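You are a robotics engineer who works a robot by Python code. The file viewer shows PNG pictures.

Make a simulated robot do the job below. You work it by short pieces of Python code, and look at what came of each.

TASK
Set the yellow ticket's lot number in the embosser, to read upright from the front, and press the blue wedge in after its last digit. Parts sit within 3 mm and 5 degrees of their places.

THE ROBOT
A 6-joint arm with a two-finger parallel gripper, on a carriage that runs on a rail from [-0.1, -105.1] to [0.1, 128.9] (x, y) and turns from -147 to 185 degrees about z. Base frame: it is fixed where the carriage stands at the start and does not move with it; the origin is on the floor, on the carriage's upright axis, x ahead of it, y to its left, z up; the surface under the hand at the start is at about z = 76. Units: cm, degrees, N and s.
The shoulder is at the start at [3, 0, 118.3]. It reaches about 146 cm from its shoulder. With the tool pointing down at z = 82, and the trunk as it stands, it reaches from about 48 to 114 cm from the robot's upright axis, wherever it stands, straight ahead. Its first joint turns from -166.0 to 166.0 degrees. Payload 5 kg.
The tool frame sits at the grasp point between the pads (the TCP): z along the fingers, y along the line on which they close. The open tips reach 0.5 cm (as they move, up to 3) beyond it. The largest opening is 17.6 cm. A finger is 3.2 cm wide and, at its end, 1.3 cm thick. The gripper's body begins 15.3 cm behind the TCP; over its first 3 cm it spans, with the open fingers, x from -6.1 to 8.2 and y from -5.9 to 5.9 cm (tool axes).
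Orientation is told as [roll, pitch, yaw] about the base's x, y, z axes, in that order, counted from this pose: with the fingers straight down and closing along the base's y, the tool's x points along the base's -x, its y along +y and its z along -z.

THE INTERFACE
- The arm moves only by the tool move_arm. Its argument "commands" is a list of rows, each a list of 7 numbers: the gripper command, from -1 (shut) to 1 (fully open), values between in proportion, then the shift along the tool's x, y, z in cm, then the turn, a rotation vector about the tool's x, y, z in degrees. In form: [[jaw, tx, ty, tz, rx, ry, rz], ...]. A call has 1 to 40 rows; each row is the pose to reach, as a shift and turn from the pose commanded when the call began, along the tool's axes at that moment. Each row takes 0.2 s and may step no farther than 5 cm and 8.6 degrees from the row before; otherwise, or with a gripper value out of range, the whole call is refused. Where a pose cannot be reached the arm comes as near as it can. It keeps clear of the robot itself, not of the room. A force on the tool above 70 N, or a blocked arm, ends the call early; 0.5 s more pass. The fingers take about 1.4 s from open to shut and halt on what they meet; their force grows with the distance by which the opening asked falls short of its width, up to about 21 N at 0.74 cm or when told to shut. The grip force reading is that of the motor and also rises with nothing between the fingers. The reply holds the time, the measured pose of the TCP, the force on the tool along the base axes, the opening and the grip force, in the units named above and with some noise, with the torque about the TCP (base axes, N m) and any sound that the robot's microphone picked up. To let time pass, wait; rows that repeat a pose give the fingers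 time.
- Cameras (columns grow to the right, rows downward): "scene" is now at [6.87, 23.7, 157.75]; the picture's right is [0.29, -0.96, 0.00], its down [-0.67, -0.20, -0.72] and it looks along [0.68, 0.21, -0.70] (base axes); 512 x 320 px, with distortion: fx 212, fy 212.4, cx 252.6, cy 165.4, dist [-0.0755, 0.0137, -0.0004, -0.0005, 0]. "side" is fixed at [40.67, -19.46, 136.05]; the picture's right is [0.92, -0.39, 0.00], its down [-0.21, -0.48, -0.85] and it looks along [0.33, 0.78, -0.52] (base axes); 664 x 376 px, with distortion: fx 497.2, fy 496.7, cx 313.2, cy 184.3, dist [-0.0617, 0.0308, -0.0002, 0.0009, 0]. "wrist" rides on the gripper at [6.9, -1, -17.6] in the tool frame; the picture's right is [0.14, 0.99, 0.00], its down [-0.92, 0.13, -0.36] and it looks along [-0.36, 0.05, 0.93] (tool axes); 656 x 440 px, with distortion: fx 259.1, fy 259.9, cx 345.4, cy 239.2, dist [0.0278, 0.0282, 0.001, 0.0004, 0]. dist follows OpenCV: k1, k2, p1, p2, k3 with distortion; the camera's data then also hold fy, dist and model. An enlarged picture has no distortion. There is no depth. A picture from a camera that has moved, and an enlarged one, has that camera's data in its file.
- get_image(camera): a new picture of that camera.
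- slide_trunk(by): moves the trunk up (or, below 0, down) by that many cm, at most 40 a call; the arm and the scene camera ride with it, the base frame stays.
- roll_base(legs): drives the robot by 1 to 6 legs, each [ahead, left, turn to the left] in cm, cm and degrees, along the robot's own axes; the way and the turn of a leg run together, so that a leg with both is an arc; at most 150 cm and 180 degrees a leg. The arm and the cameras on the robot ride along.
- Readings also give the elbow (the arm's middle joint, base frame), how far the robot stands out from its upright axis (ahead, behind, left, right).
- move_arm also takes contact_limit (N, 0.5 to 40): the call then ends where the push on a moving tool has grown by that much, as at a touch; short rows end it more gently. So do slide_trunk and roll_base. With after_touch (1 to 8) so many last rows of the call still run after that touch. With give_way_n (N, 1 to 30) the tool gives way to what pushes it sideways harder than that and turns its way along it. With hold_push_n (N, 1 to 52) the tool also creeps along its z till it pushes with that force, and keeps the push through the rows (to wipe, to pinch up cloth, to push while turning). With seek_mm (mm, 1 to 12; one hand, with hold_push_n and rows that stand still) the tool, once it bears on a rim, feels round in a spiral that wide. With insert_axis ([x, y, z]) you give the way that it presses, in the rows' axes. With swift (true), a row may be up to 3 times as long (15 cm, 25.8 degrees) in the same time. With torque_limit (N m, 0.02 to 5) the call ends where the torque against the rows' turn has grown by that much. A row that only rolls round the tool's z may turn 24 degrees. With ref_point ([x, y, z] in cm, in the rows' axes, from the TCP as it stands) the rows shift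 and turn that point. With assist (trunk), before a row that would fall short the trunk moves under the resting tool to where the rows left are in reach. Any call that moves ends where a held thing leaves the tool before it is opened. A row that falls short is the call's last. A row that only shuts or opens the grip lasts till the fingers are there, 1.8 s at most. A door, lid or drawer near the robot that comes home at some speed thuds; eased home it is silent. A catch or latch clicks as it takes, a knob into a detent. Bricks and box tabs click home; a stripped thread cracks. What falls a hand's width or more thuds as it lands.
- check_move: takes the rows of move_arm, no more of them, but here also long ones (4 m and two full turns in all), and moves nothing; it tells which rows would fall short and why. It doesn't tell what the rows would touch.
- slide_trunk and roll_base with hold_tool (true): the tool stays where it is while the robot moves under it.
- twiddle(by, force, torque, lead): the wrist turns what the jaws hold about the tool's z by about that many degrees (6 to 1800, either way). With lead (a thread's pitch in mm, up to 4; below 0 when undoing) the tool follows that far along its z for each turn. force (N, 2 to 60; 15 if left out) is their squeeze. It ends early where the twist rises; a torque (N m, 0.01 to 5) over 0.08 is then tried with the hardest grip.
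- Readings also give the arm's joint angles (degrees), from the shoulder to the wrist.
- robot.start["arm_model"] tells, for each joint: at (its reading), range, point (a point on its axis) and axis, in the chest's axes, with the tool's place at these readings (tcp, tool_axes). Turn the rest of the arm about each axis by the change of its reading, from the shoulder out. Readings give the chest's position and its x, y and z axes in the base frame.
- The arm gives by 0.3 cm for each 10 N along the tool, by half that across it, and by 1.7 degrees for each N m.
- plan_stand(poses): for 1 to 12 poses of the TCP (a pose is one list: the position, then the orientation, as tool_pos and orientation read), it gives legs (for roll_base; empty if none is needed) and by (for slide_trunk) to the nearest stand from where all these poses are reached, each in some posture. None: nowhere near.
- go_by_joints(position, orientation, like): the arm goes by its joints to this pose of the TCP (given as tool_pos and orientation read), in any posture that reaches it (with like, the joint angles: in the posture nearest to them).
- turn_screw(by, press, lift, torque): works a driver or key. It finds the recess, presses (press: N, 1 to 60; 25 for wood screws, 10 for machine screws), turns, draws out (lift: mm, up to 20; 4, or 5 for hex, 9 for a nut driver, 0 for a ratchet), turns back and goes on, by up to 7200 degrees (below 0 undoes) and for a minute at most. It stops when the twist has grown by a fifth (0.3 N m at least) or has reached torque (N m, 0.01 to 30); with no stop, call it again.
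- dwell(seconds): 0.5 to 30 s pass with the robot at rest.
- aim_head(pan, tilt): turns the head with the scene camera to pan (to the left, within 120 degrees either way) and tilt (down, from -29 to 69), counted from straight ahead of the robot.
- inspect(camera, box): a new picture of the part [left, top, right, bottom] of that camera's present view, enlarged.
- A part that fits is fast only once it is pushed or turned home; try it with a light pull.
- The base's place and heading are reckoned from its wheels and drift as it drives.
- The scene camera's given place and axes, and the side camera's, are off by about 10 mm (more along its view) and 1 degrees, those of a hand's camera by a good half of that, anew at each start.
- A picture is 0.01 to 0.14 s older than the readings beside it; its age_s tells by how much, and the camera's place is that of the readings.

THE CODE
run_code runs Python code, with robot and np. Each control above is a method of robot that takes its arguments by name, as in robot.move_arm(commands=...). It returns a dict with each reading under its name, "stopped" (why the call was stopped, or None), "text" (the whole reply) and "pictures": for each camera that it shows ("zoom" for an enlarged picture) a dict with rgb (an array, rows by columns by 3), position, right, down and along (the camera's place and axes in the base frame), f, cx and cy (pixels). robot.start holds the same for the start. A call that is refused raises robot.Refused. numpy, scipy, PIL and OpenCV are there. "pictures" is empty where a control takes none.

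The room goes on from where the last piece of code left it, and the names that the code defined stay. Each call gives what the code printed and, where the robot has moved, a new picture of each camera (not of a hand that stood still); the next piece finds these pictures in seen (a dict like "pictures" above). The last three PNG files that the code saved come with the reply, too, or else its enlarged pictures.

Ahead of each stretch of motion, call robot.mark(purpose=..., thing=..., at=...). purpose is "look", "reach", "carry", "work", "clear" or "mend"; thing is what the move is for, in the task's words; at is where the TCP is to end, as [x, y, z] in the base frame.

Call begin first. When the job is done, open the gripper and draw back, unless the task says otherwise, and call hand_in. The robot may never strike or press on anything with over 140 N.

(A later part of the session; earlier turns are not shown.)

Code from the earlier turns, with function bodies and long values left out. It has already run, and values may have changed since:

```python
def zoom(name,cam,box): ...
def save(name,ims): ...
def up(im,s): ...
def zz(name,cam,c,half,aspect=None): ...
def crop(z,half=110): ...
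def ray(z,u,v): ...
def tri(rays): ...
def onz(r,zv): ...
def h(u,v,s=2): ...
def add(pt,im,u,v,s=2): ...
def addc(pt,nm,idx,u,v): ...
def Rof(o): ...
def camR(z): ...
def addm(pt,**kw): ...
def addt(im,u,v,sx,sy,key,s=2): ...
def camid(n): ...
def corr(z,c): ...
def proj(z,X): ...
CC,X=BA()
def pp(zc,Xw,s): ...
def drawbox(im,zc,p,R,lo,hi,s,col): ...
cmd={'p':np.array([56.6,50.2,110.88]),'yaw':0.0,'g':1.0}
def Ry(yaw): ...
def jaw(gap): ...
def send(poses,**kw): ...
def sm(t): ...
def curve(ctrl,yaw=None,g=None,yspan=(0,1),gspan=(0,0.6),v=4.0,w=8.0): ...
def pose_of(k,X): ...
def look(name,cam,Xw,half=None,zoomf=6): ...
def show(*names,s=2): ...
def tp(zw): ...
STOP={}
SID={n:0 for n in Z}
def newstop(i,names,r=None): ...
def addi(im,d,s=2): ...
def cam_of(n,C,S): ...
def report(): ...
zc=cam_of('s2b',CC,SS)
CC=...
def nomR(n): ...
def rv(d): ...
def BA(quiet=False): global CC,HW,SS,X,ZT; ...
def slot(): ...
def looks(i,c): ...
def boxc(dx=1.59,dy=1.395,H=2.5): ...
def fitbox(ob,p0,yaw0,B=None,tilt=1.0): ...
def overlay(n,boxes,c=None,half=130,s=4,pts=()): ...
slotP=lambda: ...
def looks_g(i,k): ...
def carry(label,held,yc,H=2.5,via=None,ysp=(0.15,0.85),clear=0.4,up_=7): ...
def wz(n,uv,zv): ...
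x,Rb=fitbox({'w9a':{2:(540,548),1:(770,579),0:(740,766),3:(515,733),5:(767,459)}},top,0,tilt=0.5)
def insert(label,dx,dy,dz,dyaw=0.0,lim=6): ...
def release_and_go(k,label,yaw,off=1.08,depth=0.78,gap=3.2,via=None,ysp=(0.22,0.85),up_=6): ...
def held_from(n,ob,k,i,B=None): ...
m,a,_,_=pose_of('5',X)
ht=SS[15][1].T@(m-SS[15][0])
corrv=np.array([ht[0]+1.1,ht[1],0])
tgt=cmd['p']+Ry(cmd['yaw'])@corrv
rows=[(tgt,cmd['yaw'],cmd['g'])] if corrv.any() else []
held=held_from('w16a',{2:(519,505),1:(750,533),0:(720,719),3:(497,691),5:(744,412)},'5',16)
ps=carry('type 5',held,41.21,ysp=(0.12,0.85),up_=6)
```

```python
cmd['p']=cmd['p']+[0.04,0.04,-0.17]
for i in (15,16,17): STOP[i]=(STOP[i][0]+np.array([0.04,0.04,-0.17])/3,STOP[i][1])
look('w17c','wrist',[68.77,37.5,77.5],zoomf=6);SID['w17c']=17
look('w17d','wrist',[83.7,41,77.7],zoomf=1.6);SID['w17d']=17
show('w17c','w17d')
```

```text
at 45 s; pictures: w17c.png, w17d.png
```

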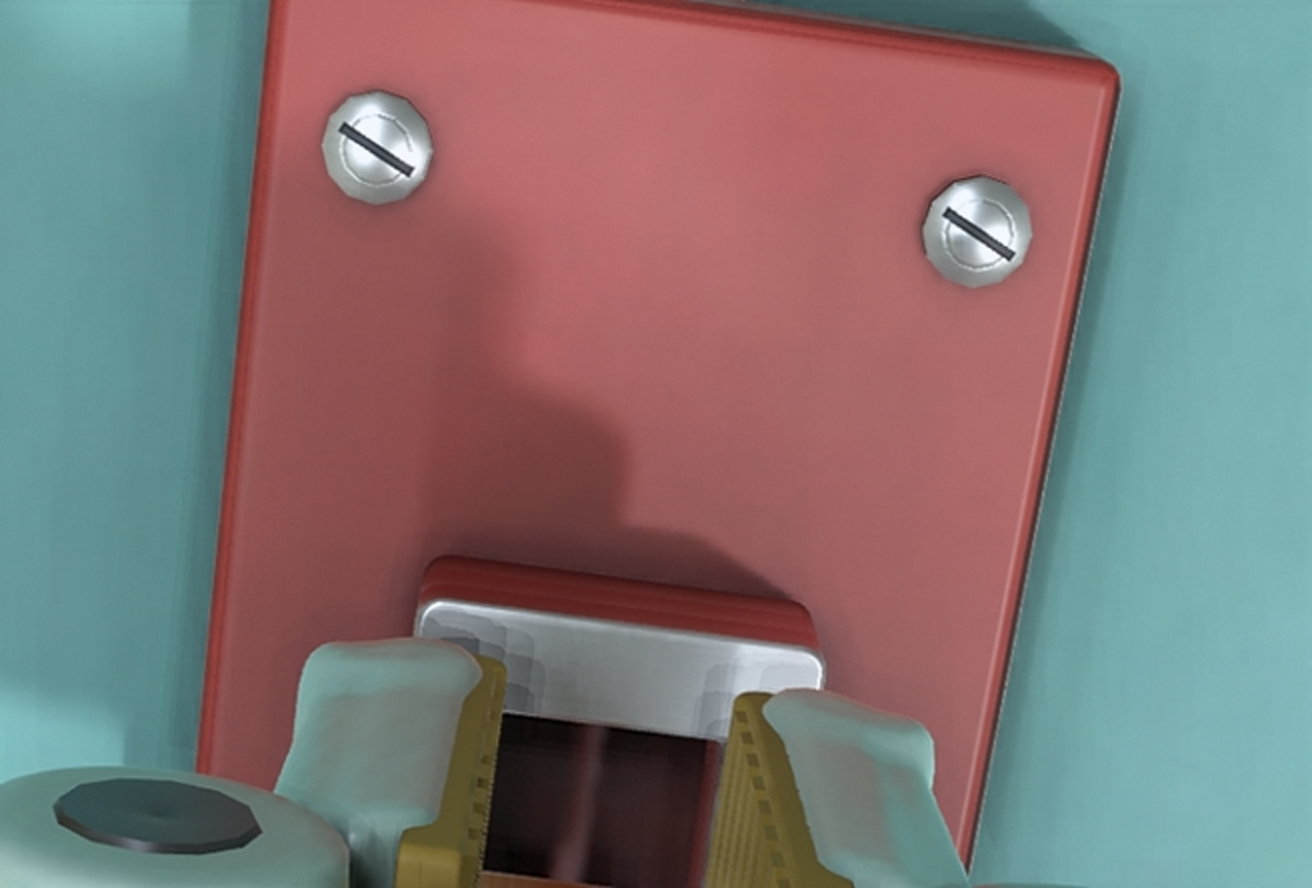

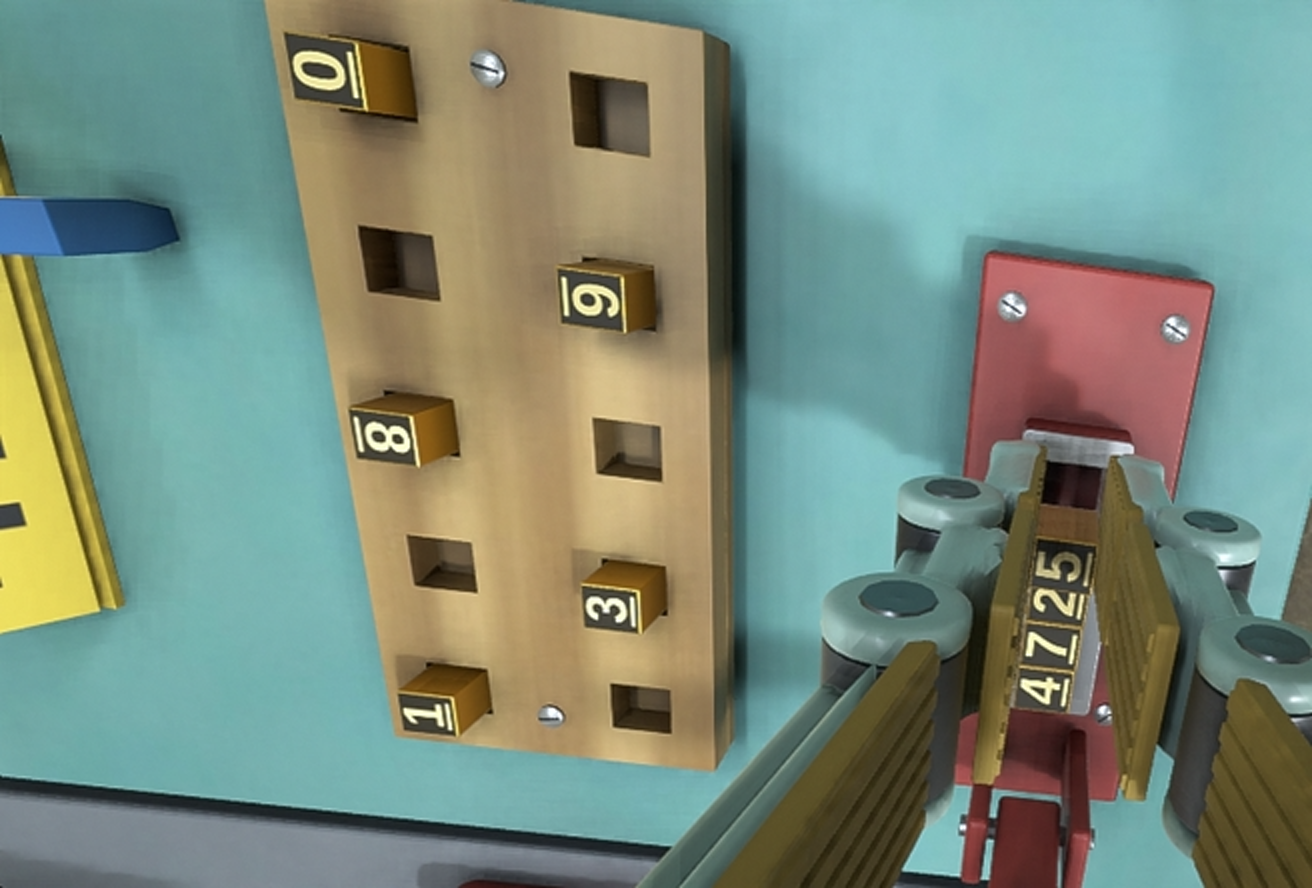

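```python
addi('w17c',{'sBR':(376,150),'sFR':(979,234)})
addi('w17d',{'rsR':(486,67),'rsL':(550,717),'rFR':(704,31),'rFL':(715,771),'rBL':(394,736)})
BA(True);ztop=slot()[5];print(slot())
for uv in [(541,280),(755,307),(735,460),(452,198),(861,250)]: print('edge',wz('w17a',uv,ztop))
p,R=SS[17];top=p+R@[-1.12,0,1.92];print('pred',top)
print('foot front',wz('w17a',(726,465),top[2]-2.5),'top corners',[wz('w17a',uv,top[2]) for uv in [(501,558),(730,589),(702,774),(477,746)]])
print('2 corner',wz('w17a',(676,888),79.5),wz('w17a',(464,871),79.5))
bx=[(top+boxc()@(R@Ry(90).T).T,(0,255,0)),(slotP(),(0,255,255))]
save('ov.png',[overlay('s17a',bx,half=90),overlay('w17a',bx,half=120)])
```

```text
cost 116.6 741 {'w': array([-0.037, -0.151,  0.102,  0.127, -0.351,  0.302]), 's': array([-0.634,  0.42 ,  0.617, -0.026,  0.237, -0.438]), 'c': array([ 0.451,  0.422,  1.289,  0.309, -0.464, -0.181])} 1.571 {'tip0': 0.46, 'tip1': 2.96, 'tip2': 2.72, 'tip3': 2.89, 'tip3b': 2.91, 'tip3c': 2.94}
16 [82.752 26.293 80.233] [ -0.009   0.034 161.595] [ 0.018  0.044 -0.086 -0.017  0.016  0.03 ]
17 [68.796 40.112 82.849] [ 0.172 -0.128 90.205] [-0.016 -0.047 -0.024 -0.015  0.054  0.117]
[(('tkR', 'c_lev'), 3.4), (('wb1', 'w1c'), -2.4), (('4n_0', 'c2a'), -2.5), (('4n_2', 'c2a'), 3.1), (('wk2', 's_wd'), -2.7)]
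(array([68.748, 46.408, 78.397]), array([0.002, 1.   , 0.   ]), np.float64(7.060872880166524), np.float64(1.7431141864639776), np.float64(-0.10171917573409364), np.float64(78.40549399291048))
edge [69.509 39.346 78.405]
edge [67.936 39.335 78.405]
edge [67.902 40.525 78.405]
edge [70.222 38.827 78.405]
edge [67.242 38.806 78.405]
pred [68.786 41.236 80.931]
foot front [67.964 40.564 78.431] top corners [array([69.569, 40.551, 80.931]), array([68.026, 40.562, 80.931]), array([68.011, 41.935, 80.931]), array([69.56 , 41.937, 80.931])]
2 corner [67.926 43.551 79.5  ] [69.507 43.626 79.5  ]
at 45 s; pictures: ov.png
```

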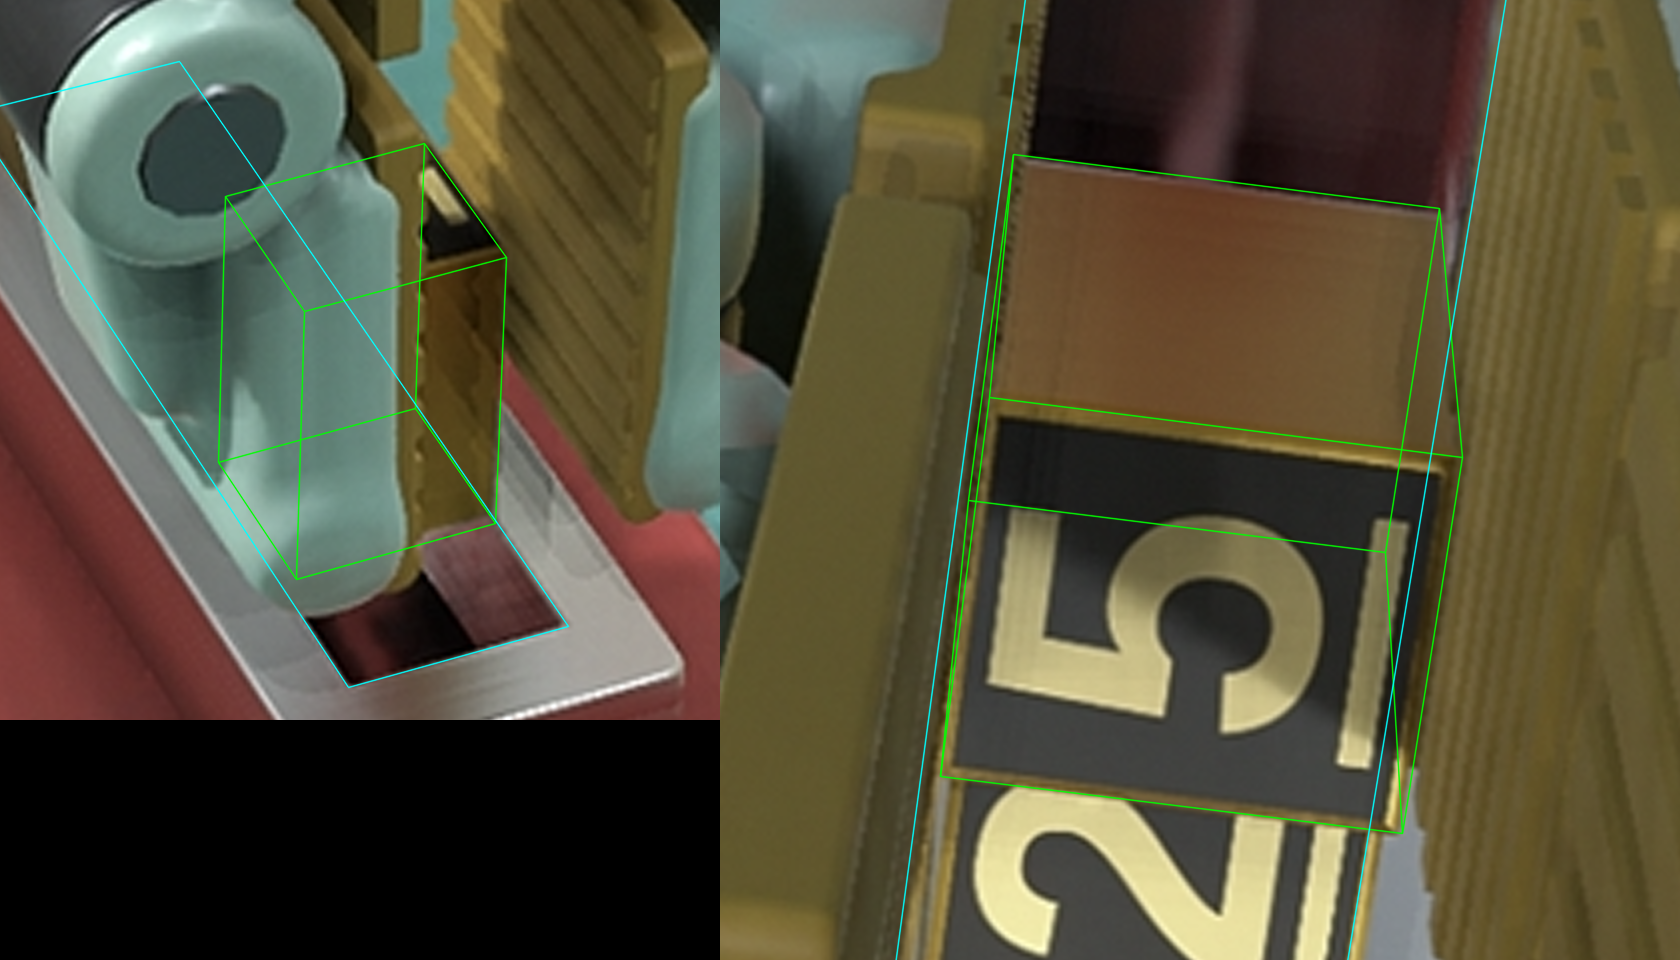

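```python
r=insert('type 5',-0.03,0.29,-1.37,0.0)
looks(18,[68.77,42.5,79])
```

```text
{'stopped': None, 'time_s': 46.5, 'tool_pos': [68.72, 40.36, 81.66], 'orientation': [0.1, -0.1, 90.2], 'wrist_force': [0.3, -2.7, 0.1], 'torque': [-0.04, -0.05, -0.02], 'finger_gap': 1.58, 'grip_force': 18.2} cmd [68.721 40.449 81.598] 90.04
stop 18 [68.728 40.381 81.604] [ 0.057 -0.096 90.095]
at 47 s; pictures: scene, wrist, side, w18a.png, s18a.png, w18b.png
```

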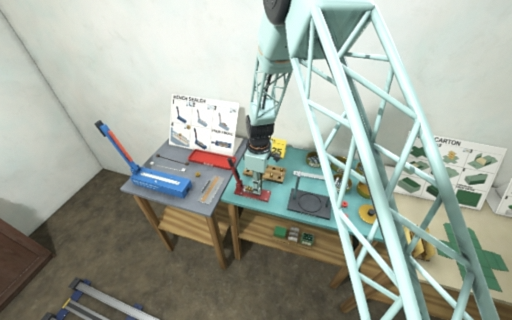

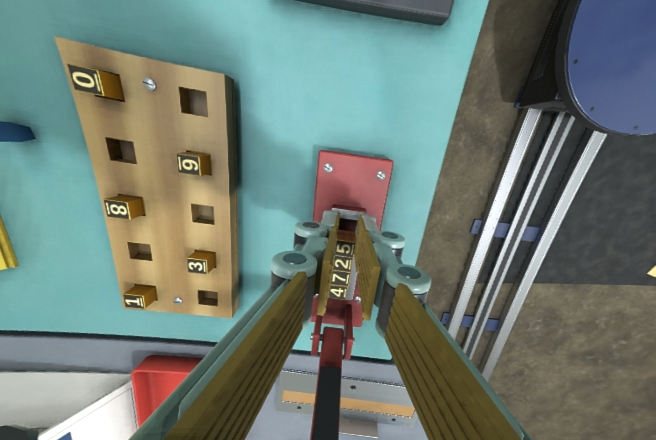

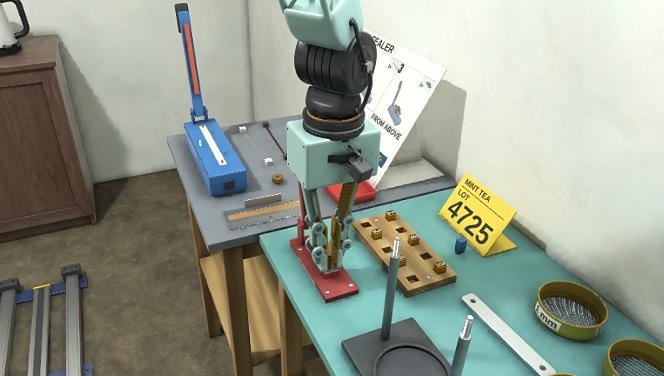

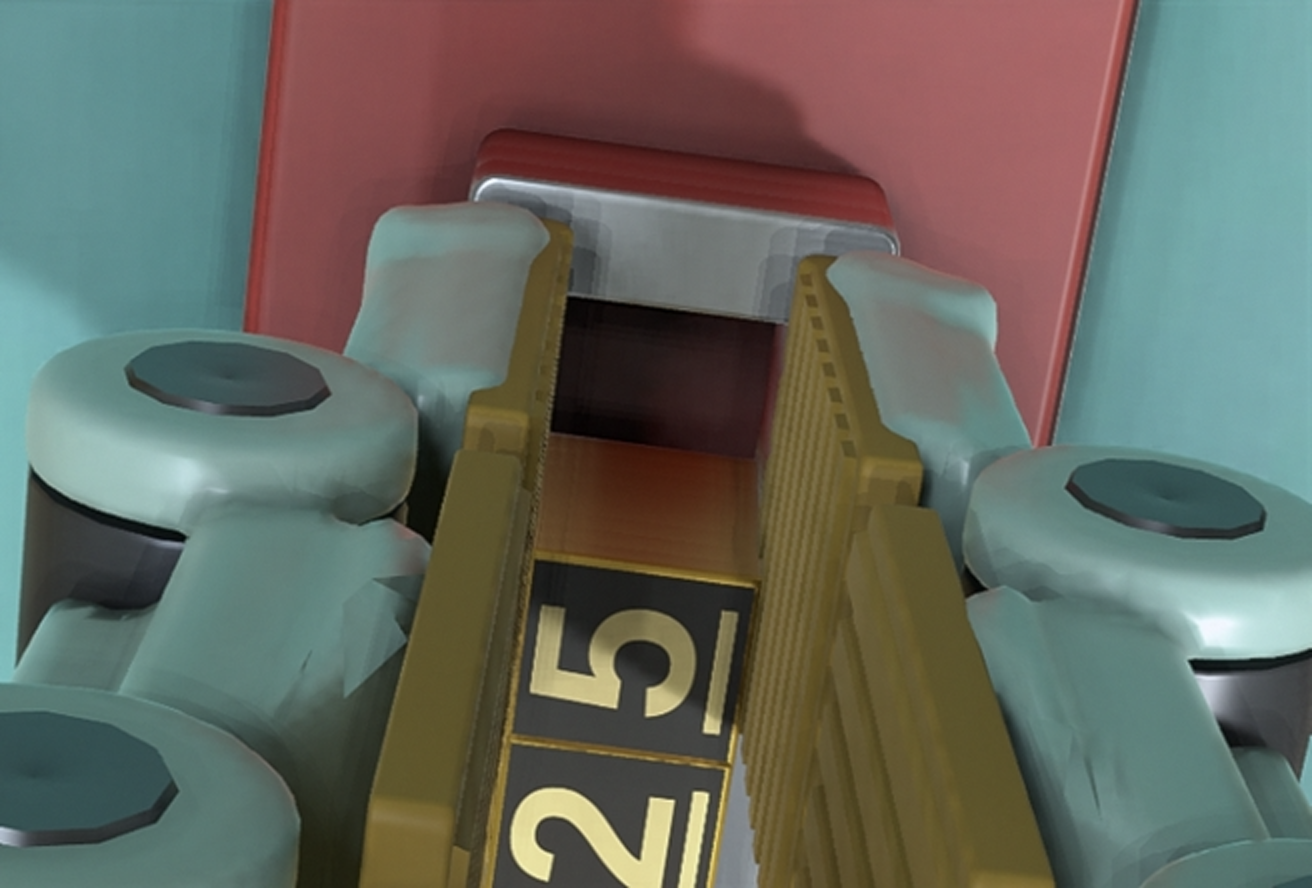

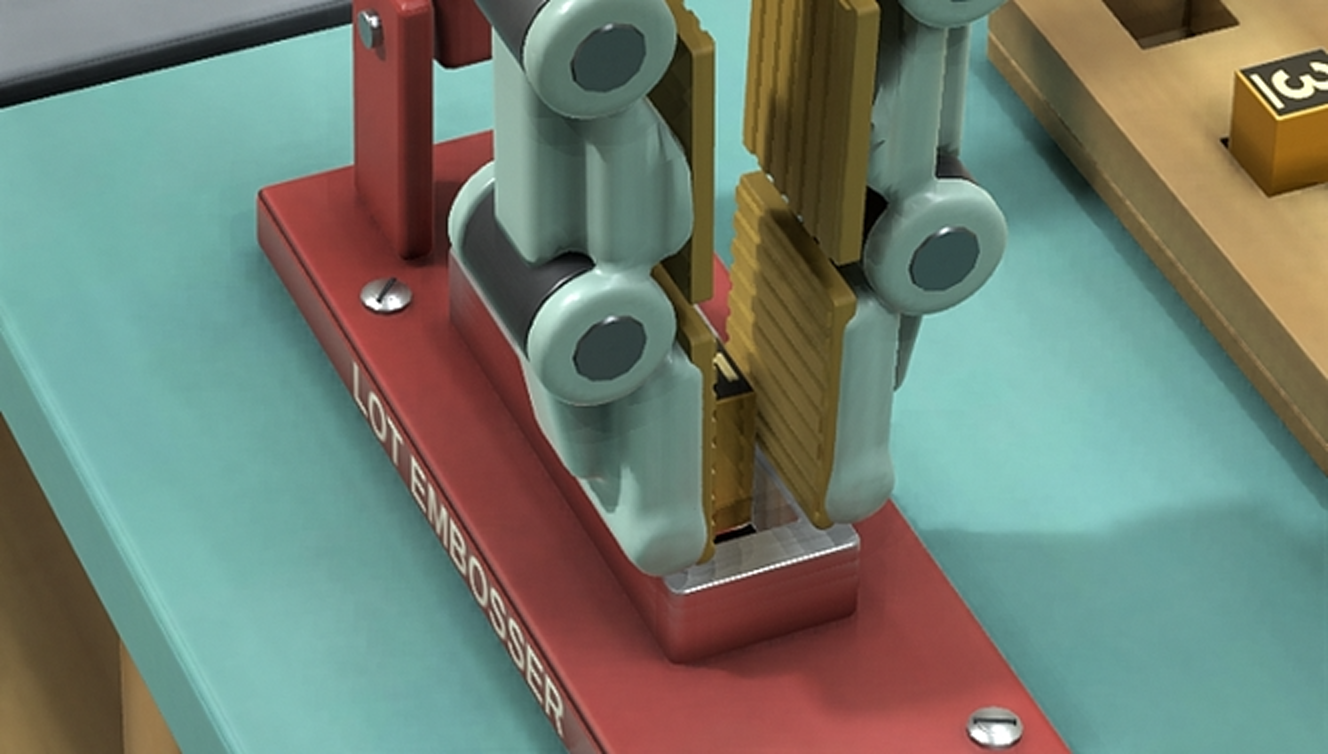

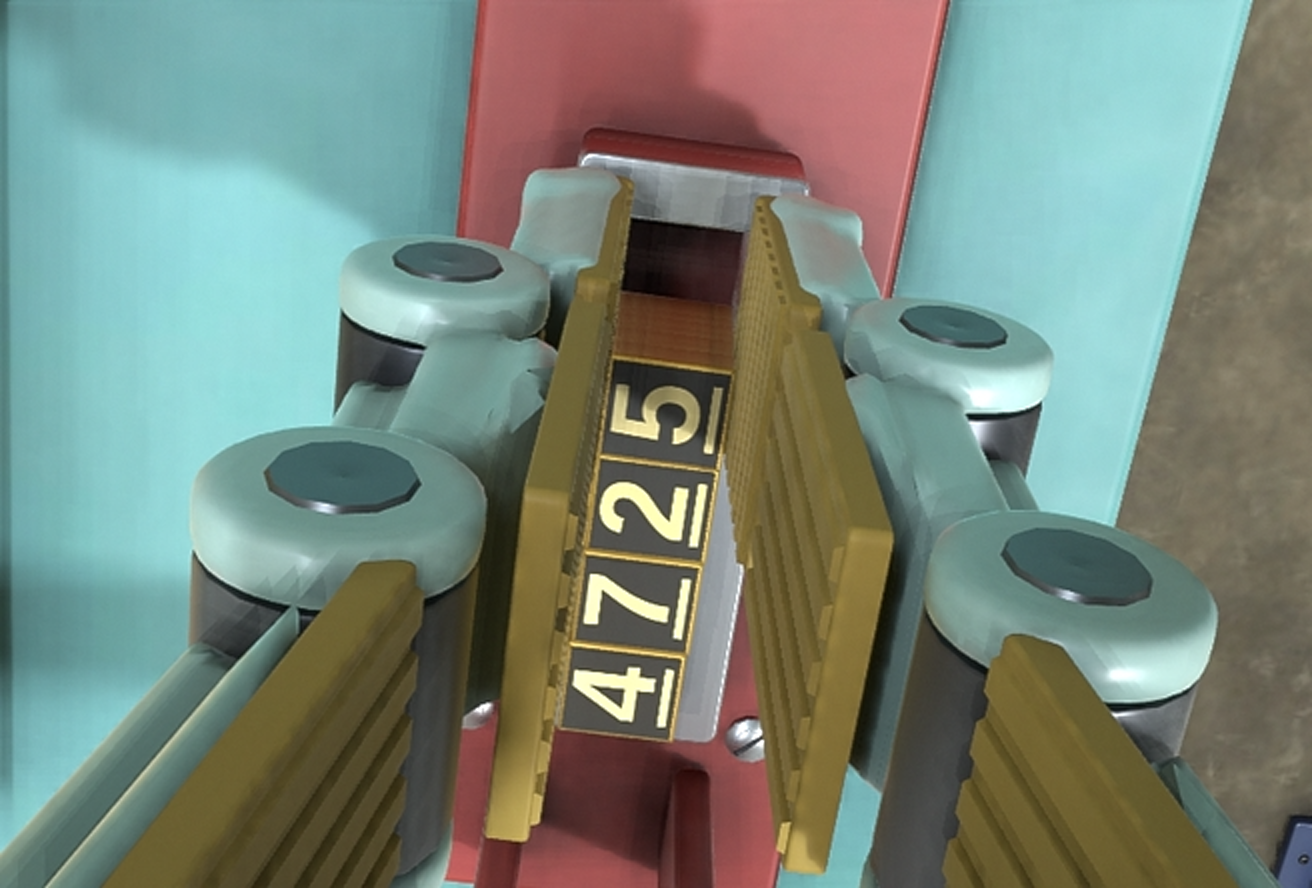

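```python
ps=release_and_go('w',('type 5','blue wedge'),180+pose_of('w',X)[1],off=1.1,depth=1.05,ysp=(0.2,0.85),up_=5)
assert all(p[0][2]>83.3 for p in ps if 70<p[0][0]<92.5)
r=send(ps)
looks_g(19,'w')
```

```text
{'stopped': None, 'time_s': 47.4, 'tool_pos': [68.67, 40.47, 81.8], 'orientation': [0.1, 0.0, 90.2], 'wrist_force': [-0.2, 0.0, 0.4], 'torque': [-0.02, -0.01, -0.01], 'finger_gap': 3.19, 'grip_force': 0.2} cmd [68.721 40.449 81.758] 90.04
[68.722 40.448 82.196] 90.0
[68.834 40.404 83.501] 90.0
[70.023 40.113 85.244] 90.1
[72.722 39.558 86.263] 90.4
[75.7   38.988 86.694] 91.1
[78.708 38.434 86.855] 91.8
[81.723 37.892 86.837] 92.5
[84.735 37.36  86.66 ] 93.2
[87.73  36.839 86.29 ] 93.9
[90.672 36.334 85.612] 94.5
[93.254 35.896 84.287] 95.2
[94.298 35.722 82.421] 95.4
[94.399 35.705 81.114] 95.4
[94.4   35.704 80.676] 95.4
{'stopped': None, 'time_s': 50.7, 'tool_pos': [94.37, 35.86, 80.75], 'orientation': [0.1, -0.1, 95.4], 'wrist_force': [-0.6, -0.6, 0.2], 'torque': [-0.02, -0.02, 0.02], 'finger_gap': 3.19, 'grip_force': 0.1} cmd [94.4   35.704 80.676] 95.39
stop 19 [94.343 35.807 80.722] [ 0.055 -0.086 95.373]
at 51 s; pictures: scene, wrist, side, w19a.png, s19a.png, s19b.png
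```

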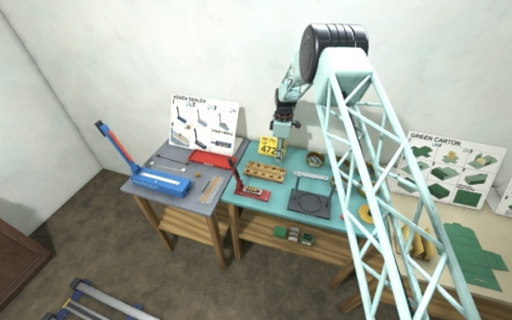

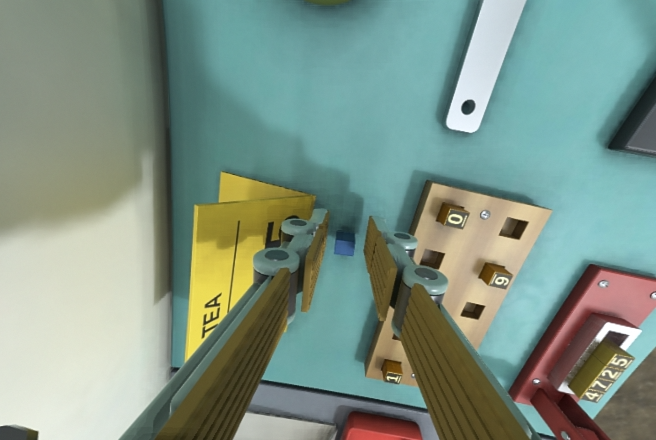

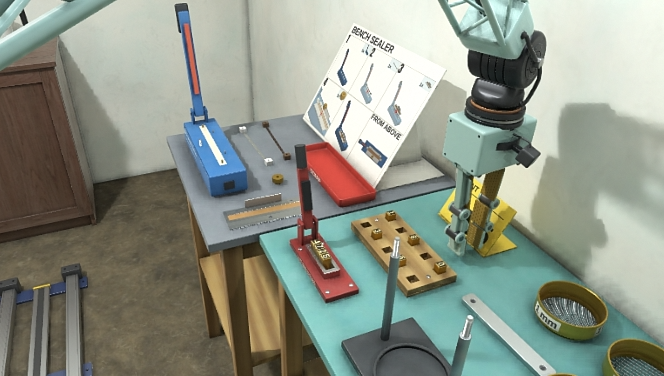

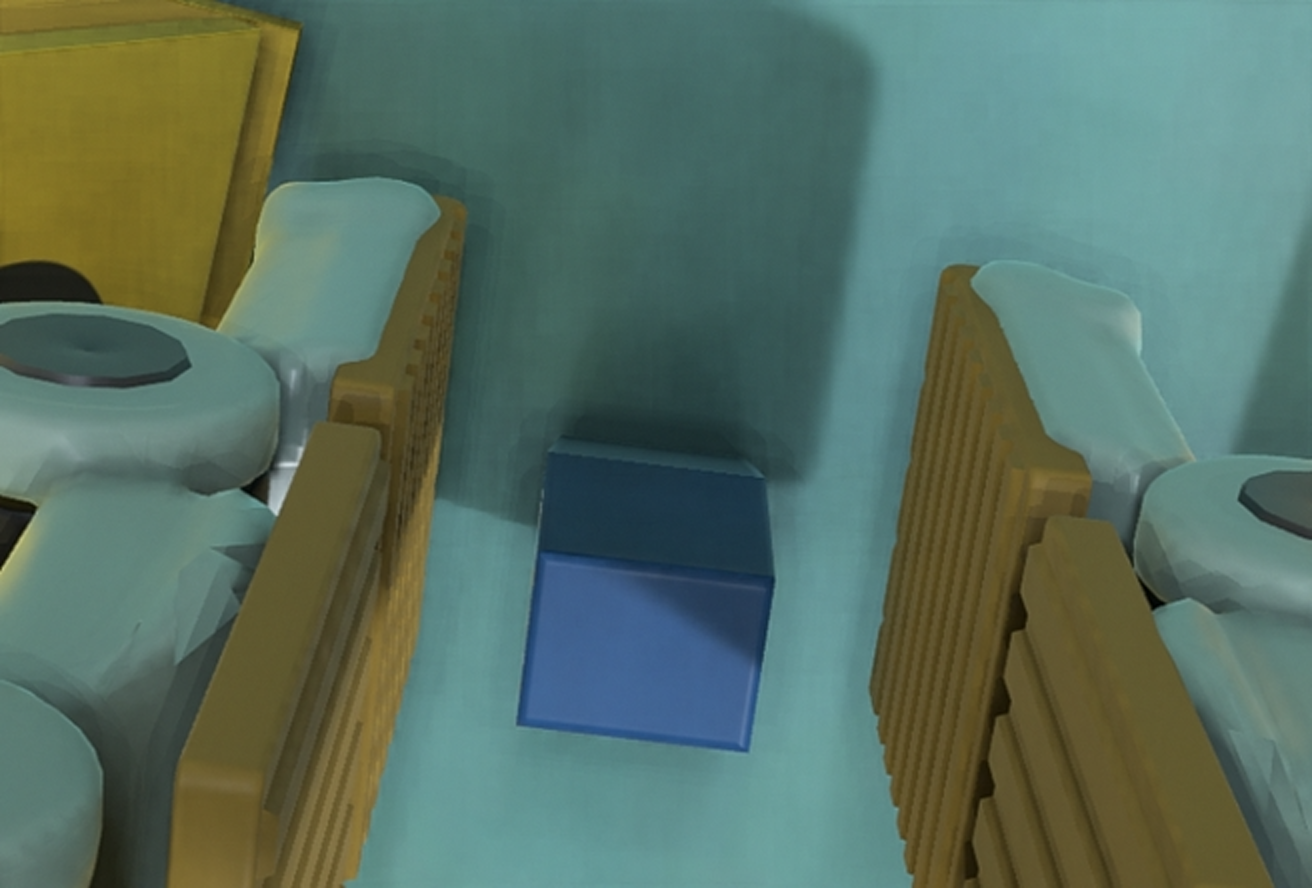

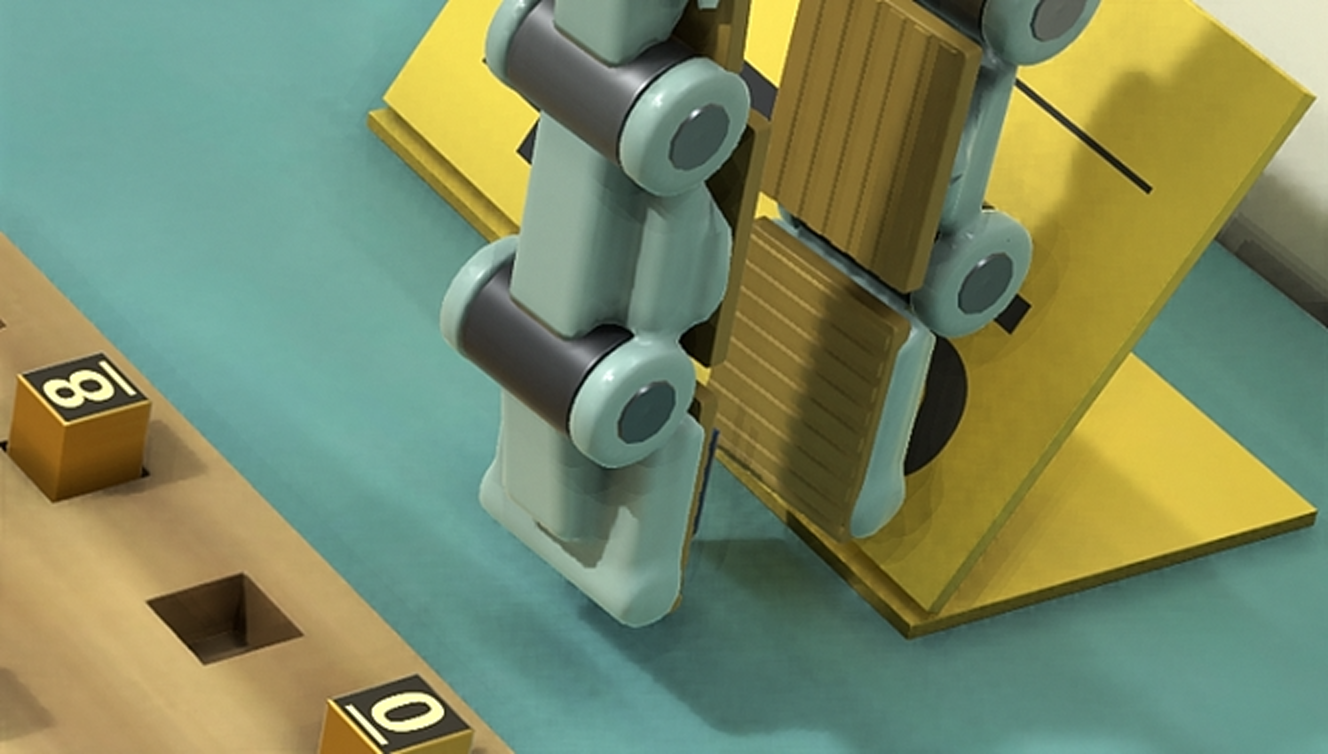

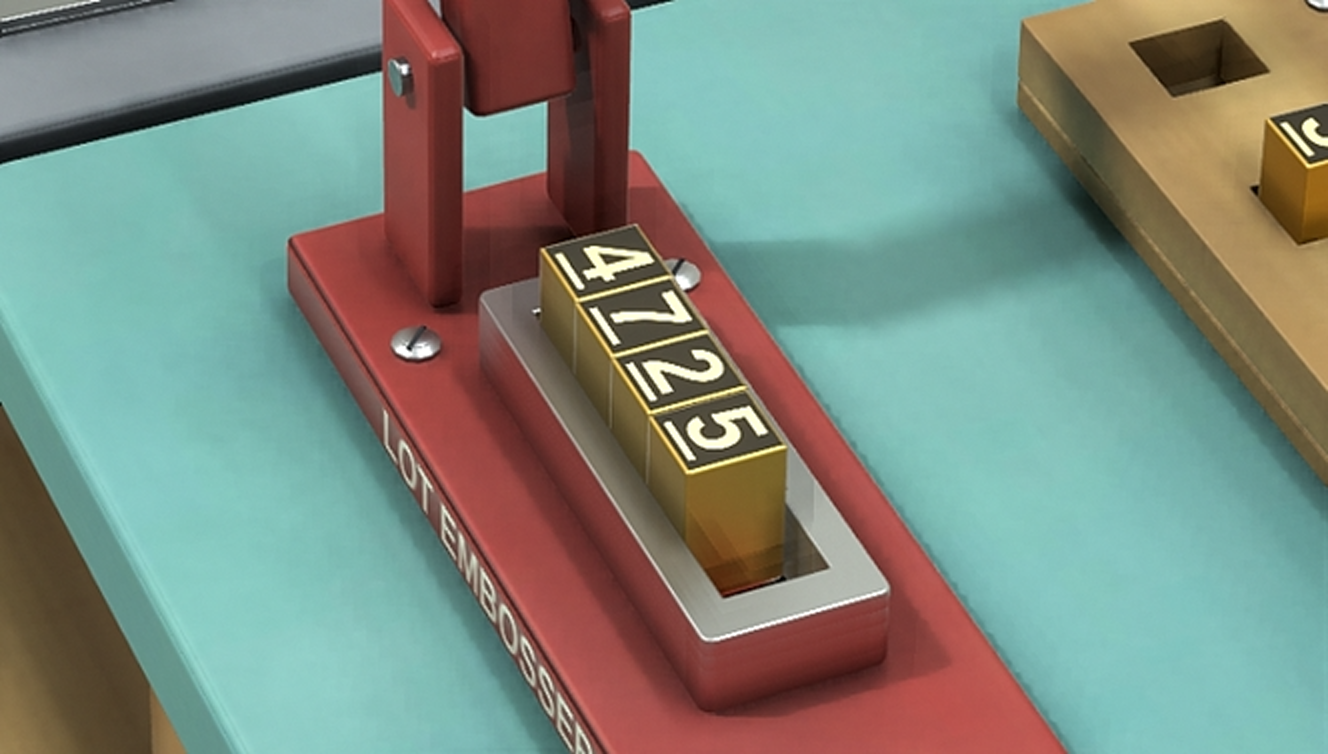

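```python
addi('w19a',{'w_0':(517,726),'w_1':(749,753),'w_2':(775,576),'w_3':(540,548),'wk2':(766,478),'wk3':(548,451)})
addt('w19a',466,208,1,-1,'tip3');addt('w19a',941,270,1,1,'tip3');addt('w19a',869,690,-1,1,'tip3');addt('s19a',843,540,1,-1,'tip3')
BA(True)
m,a,_,_=pose_of('w',X);ht=SS[19][1].T@(m-SS[19][0]);print('in tool',ht,a)
assert abs(ht[0]+1.1)<0.25 and abs(ht[1])<0.15 and abs(ht[2]-1.8)<0.2
corrv=np.array([ht[0]+1.12,ht[1],0]);corrv[np.abs(corrv)<0.07]=0
tgt=cmd['p']+Ry(cmd['yaw'])@corrv
robot.mark(purpose='reach',thing='blue wedge',at=[float(v) for v in tgt])
rows=[(tgt,cmd['yaw'],cmd['g'])] if corrv.any() else []
r=send(rows+[(tgt,cmd['yaw'],jaw(0.5))])
look('w20a','wrist',cmd['p']+Ry(cmd['yaw'])@[0,0,2.5],zoomf=6)
look('s20a','side',m+[0,0,1],zoomf=6)
look('c20a','scene',[68.75,43,79],zoomf=9)
newstop(20,['w20a','s20a','c20a']);show('w20a','s20a','c20a')
```

```text
cost 124.9 773 {'w': array([-0.035, -0.143,  0.106,  0.14 , -0.355,  0.3  ]), 's': array([-0.622,  0.424,  0.631, -0.024,  0.23 , -0.434]), 'c': array([ 0.454,  0.417,  1.301,  0.306, -0.468, -0.181])} 1.57 {'tip0': 0.46, 'tip1': 2.96, 'tip2': 2.71, 'tip3': 2.89, 'tip3b': 2.9, 'tip3c': 2.93}
18 [68.728 40.381 81.604] [ 0.057 -0.096 90.095] [-0. -0.  0.  0.  0. -0.]
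19 [94.343 35.778 80.735] [ 0.07  -0.059 95.357] [-0.    -0.028  0.013 -0.029  0.012 -0.017]
[(('tkR', 'c_lev'), 3.4), (('wb1', 'w1c'), -2.4), (('4n_0', 'c2a'), -2.5), (('4n_2', 'c2a'), 3.1), (('wk2', 's_wd'), -2.6)]
in tool [-1.026 -0.052  1.843] -84.4385927518057
{'stopped': None, 'time_s': 51.6, 'tool_pos': [94.27, 35.61, 80.71], 'orientation': [0.1, -0.1, 95.4], 'wrist_force': [0.4, -0.9, -0.3], 'torque': [0.0, -0.04, 0.02], 'finger_gap': 1.6, 'grip_force': 20.6} cmd [94.409 35.611 80.676] 95.39
stop 20 [94.328 35.621 80.716] [ 0.046 -0.068 95.354]
at 52 s; pictures: scene, wrist, side, w20a.png, s20a.png, c20a.png
```

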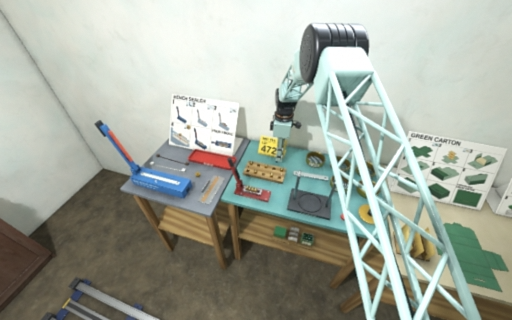

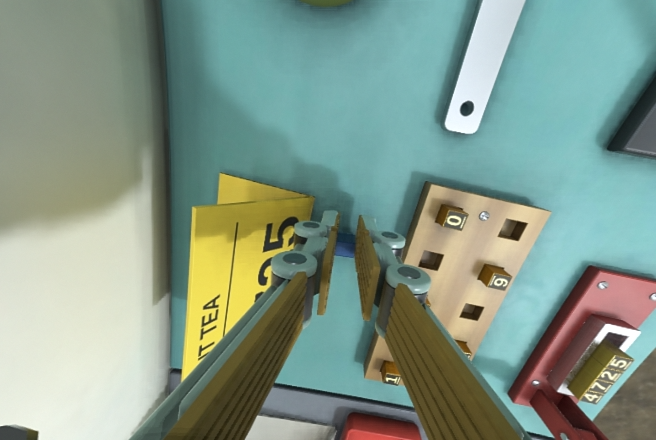

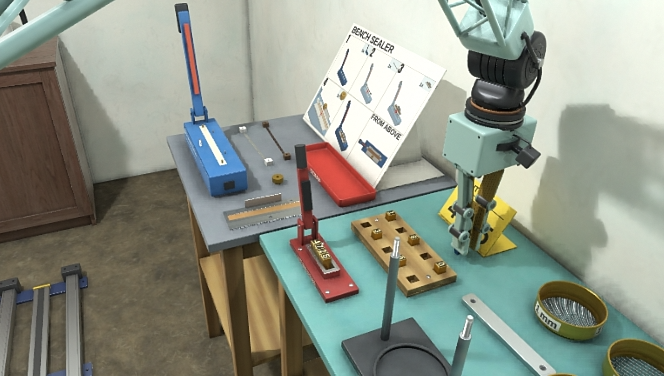

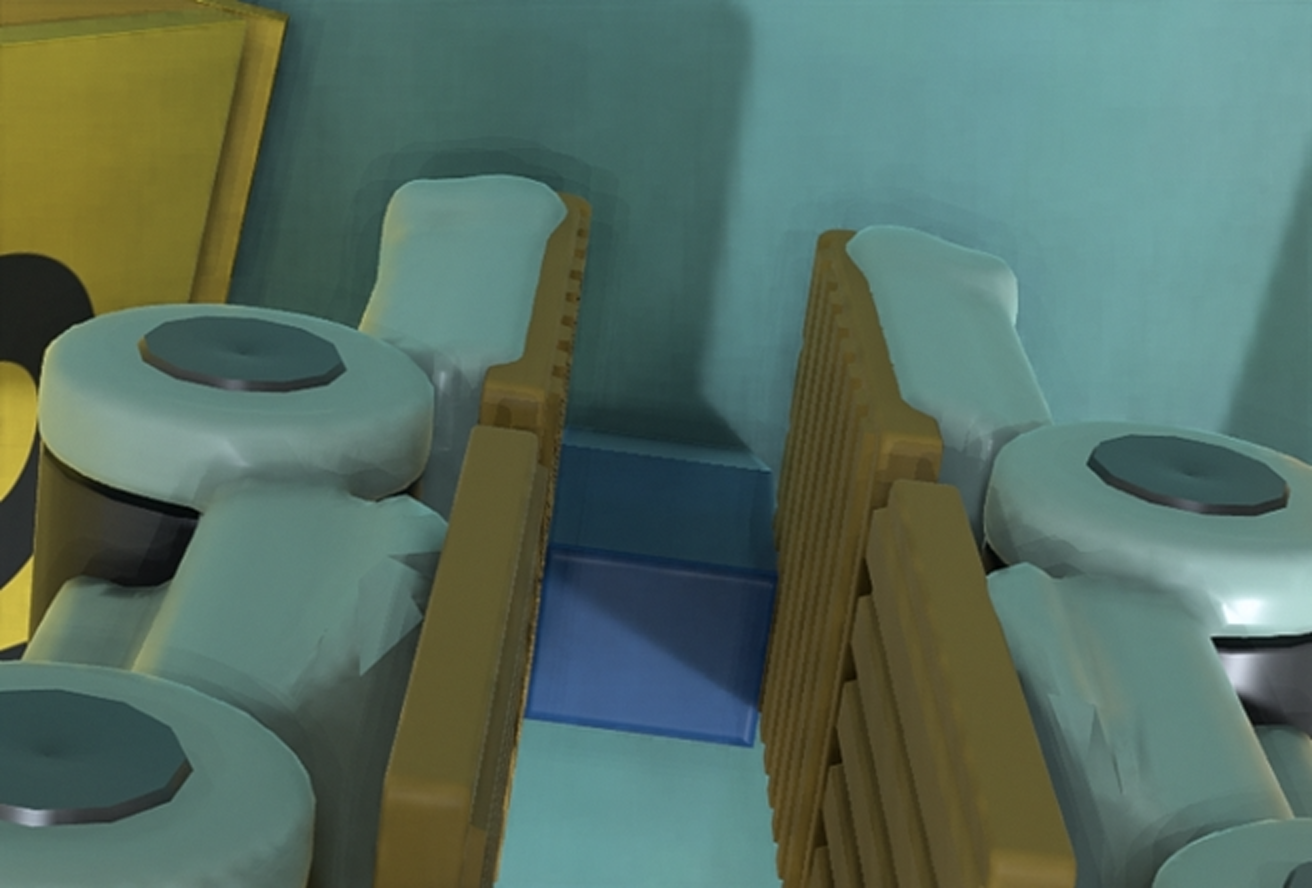

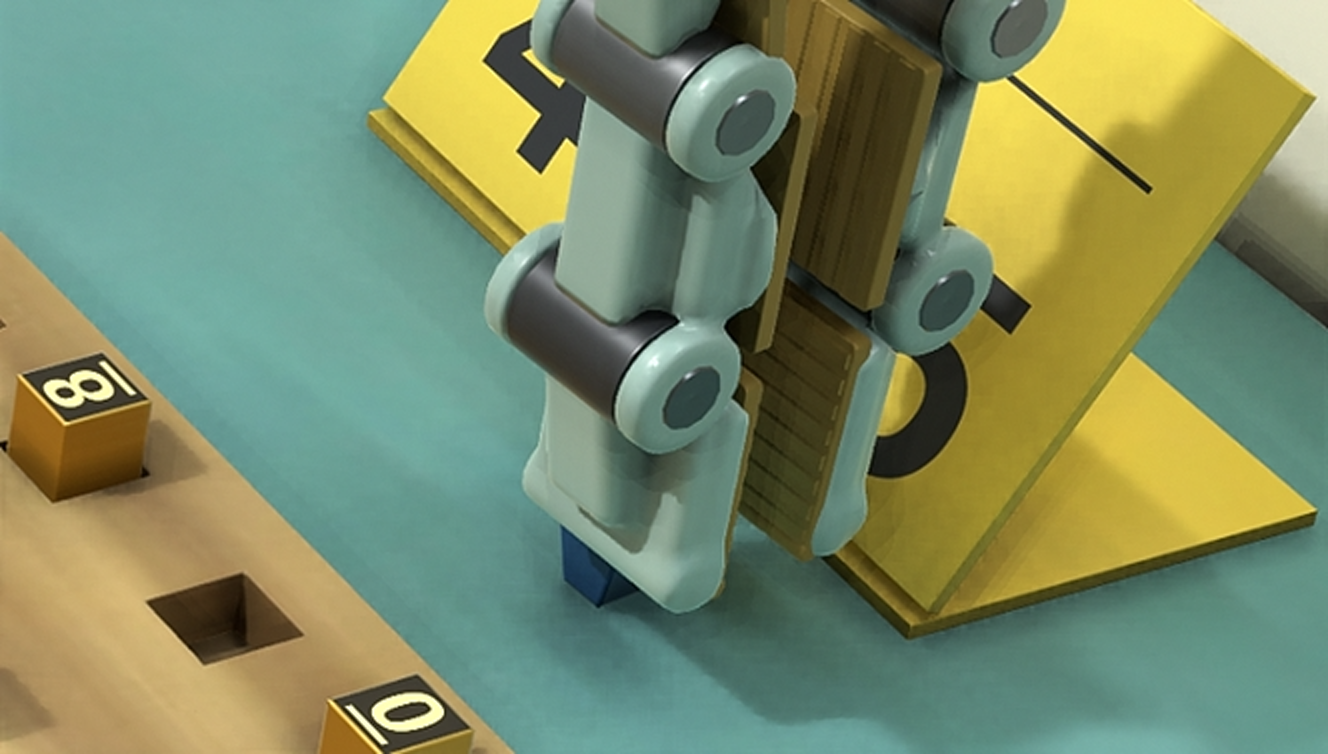

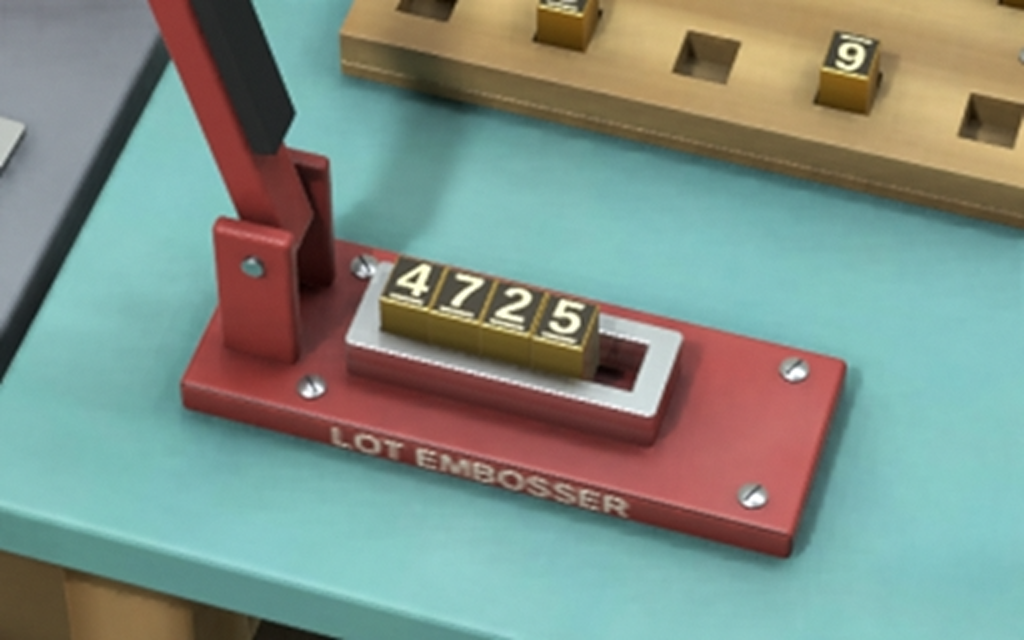

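```python
Bw=boxc(1.6,1.275,2.0)
m,a,_,_=pose_of('w',X)
x,R=fitbox({'w20a':{2:(548,545),1:(779,573),0:(753,747),3:(524,719),5:(770,472)}},m,a+90,B=Bw,tilt=0.5)
zc=cam_of('w20a',CC,SS);held=SS[20][1].T@(onz(ray(zc,*proj(zc,x[:3])),m[2])-SS[20][0]);print(held)
ps=carry('blue wedge',held,40.06,H=3.05,ysp=(0.2,0.8),clear=0.45,up_=7)
assert all(p[0][2]>84.9 for p in ps if 70<p[0][0]<91)
r=send(ps)
looks(21,[68.77,42.5,79])
look('w21c','wrist',[68.77,37.5,77.5],zoomf=6);SID['w21c']=21
show('w21c')
```

```text
Traceback (most recent call last):
  File "code45", line 3, in <module>
    x,R=fitbox({'w20a':{2:(548,545),1:(779,573),0:(753,747),3:(524,719),5:(770,472)}},m,a+90,B=Bw,tilt=0.5)
        ~~~~~~^^^^^^^^^^^^^^^^^^^^^^^^^^^^^^^^^^^^^^^^^^^^^^^^^^^^^^^^^^^^^^^^^^^^^^^^^^^^^^^^^^^^^^^^^^^^^
  File "code23", line 10, in fitbox
    cz={n:cam_of(n,CC,SS) for n in ob}
          ~~~~~~^^^^^^^^^
  File "code15", line 24, in cam_of
    p,R=S[SID[n]];o=dict(z);o['position']=p+R@HE_t;o['right'],o['down'],o['along']=(R@HE_R).T
        ~^^^^^^^^
KeyError: 20
at 52 s; pictures: none, as the robot has not moved
```

```python
SS[20]=STOP[20]
x,R=fitbox({'w20a':{2:(548,545),1:(779,573),0:(753,747),3:(524,719),5:(770,472)}},m,a+90,B=Bw,tilt=0.5)
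zc=cam_of('w20a',CC,SS);held=SS[20][1].T@(onz(ray(zc,*proj(zc,x[:3])),m[2])-SS[20][0]);print(held)
assert abs(held[0]+1.15)<0.15 and abs(held[1])<0.1
ps=carry('blue wedge',held,40.06,H=3.05,ysp=(0.2,0.8),clear=0.45,up_=7)
assert all(p[0][2]>84.9 for p in ps if 70<p[0][0]<91)
r=send(ps)
looks(21,[68.77,42.5,79])
look('w21c','wrist',[68.77,37.5,77.5],zoomf=6);SID['w21c']=21
show('w21a','s21a','w21c')
```

```text
top [94.196 36.856 78.684] rpy [ 0.123 -0.224  5.476] foot [94.204 36.861 76.684] maxres 1.5
[-1.151  0.003  1.824]
[94.409 35.611 81.113] 95.4
[94.37  35.615 82.42 ] 95.4
[93.844 35.667 84.518] 95.4
[91.637 35.889 86.368] 95.0
[88.721 36.19  87.196] 94.2
[85.711 36.509 87.578] 93.5
[82.68  36.839 87.733] 92.7
[79.647 37.181 87.73 ] 92.0
[76.619 37.539 87.583] 91.2
[73.609 37.922 87.253] 90.5
[70.775 38.335 86.593] 90.1
[69.029 38.694 85.406] 90.0
[68.726 38.869 84.162] 90.0
[68.722 38.909 83.727] 90.0
{'stopped': None, 'time_s': 54.9, 'tool_pos': [68.72, 38.82, 83.86], 'orientation': [0.0, 0.0, 90.0], 'wrist_force': [0.0, 0.1, 0.1], 'torque': [-0.01, 0.0, 0.0], 'finger_gap': 1.6, 'grip_force': 20.8} cmd [68.722 38.909 83.727] 90.05
stop 21 [68.732 38.891 83.798] [-0.011 -0.026 90.003]
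at 55 s; pictures: scene, wrist, side, w21a.png, s21a.png, w21c.png
```

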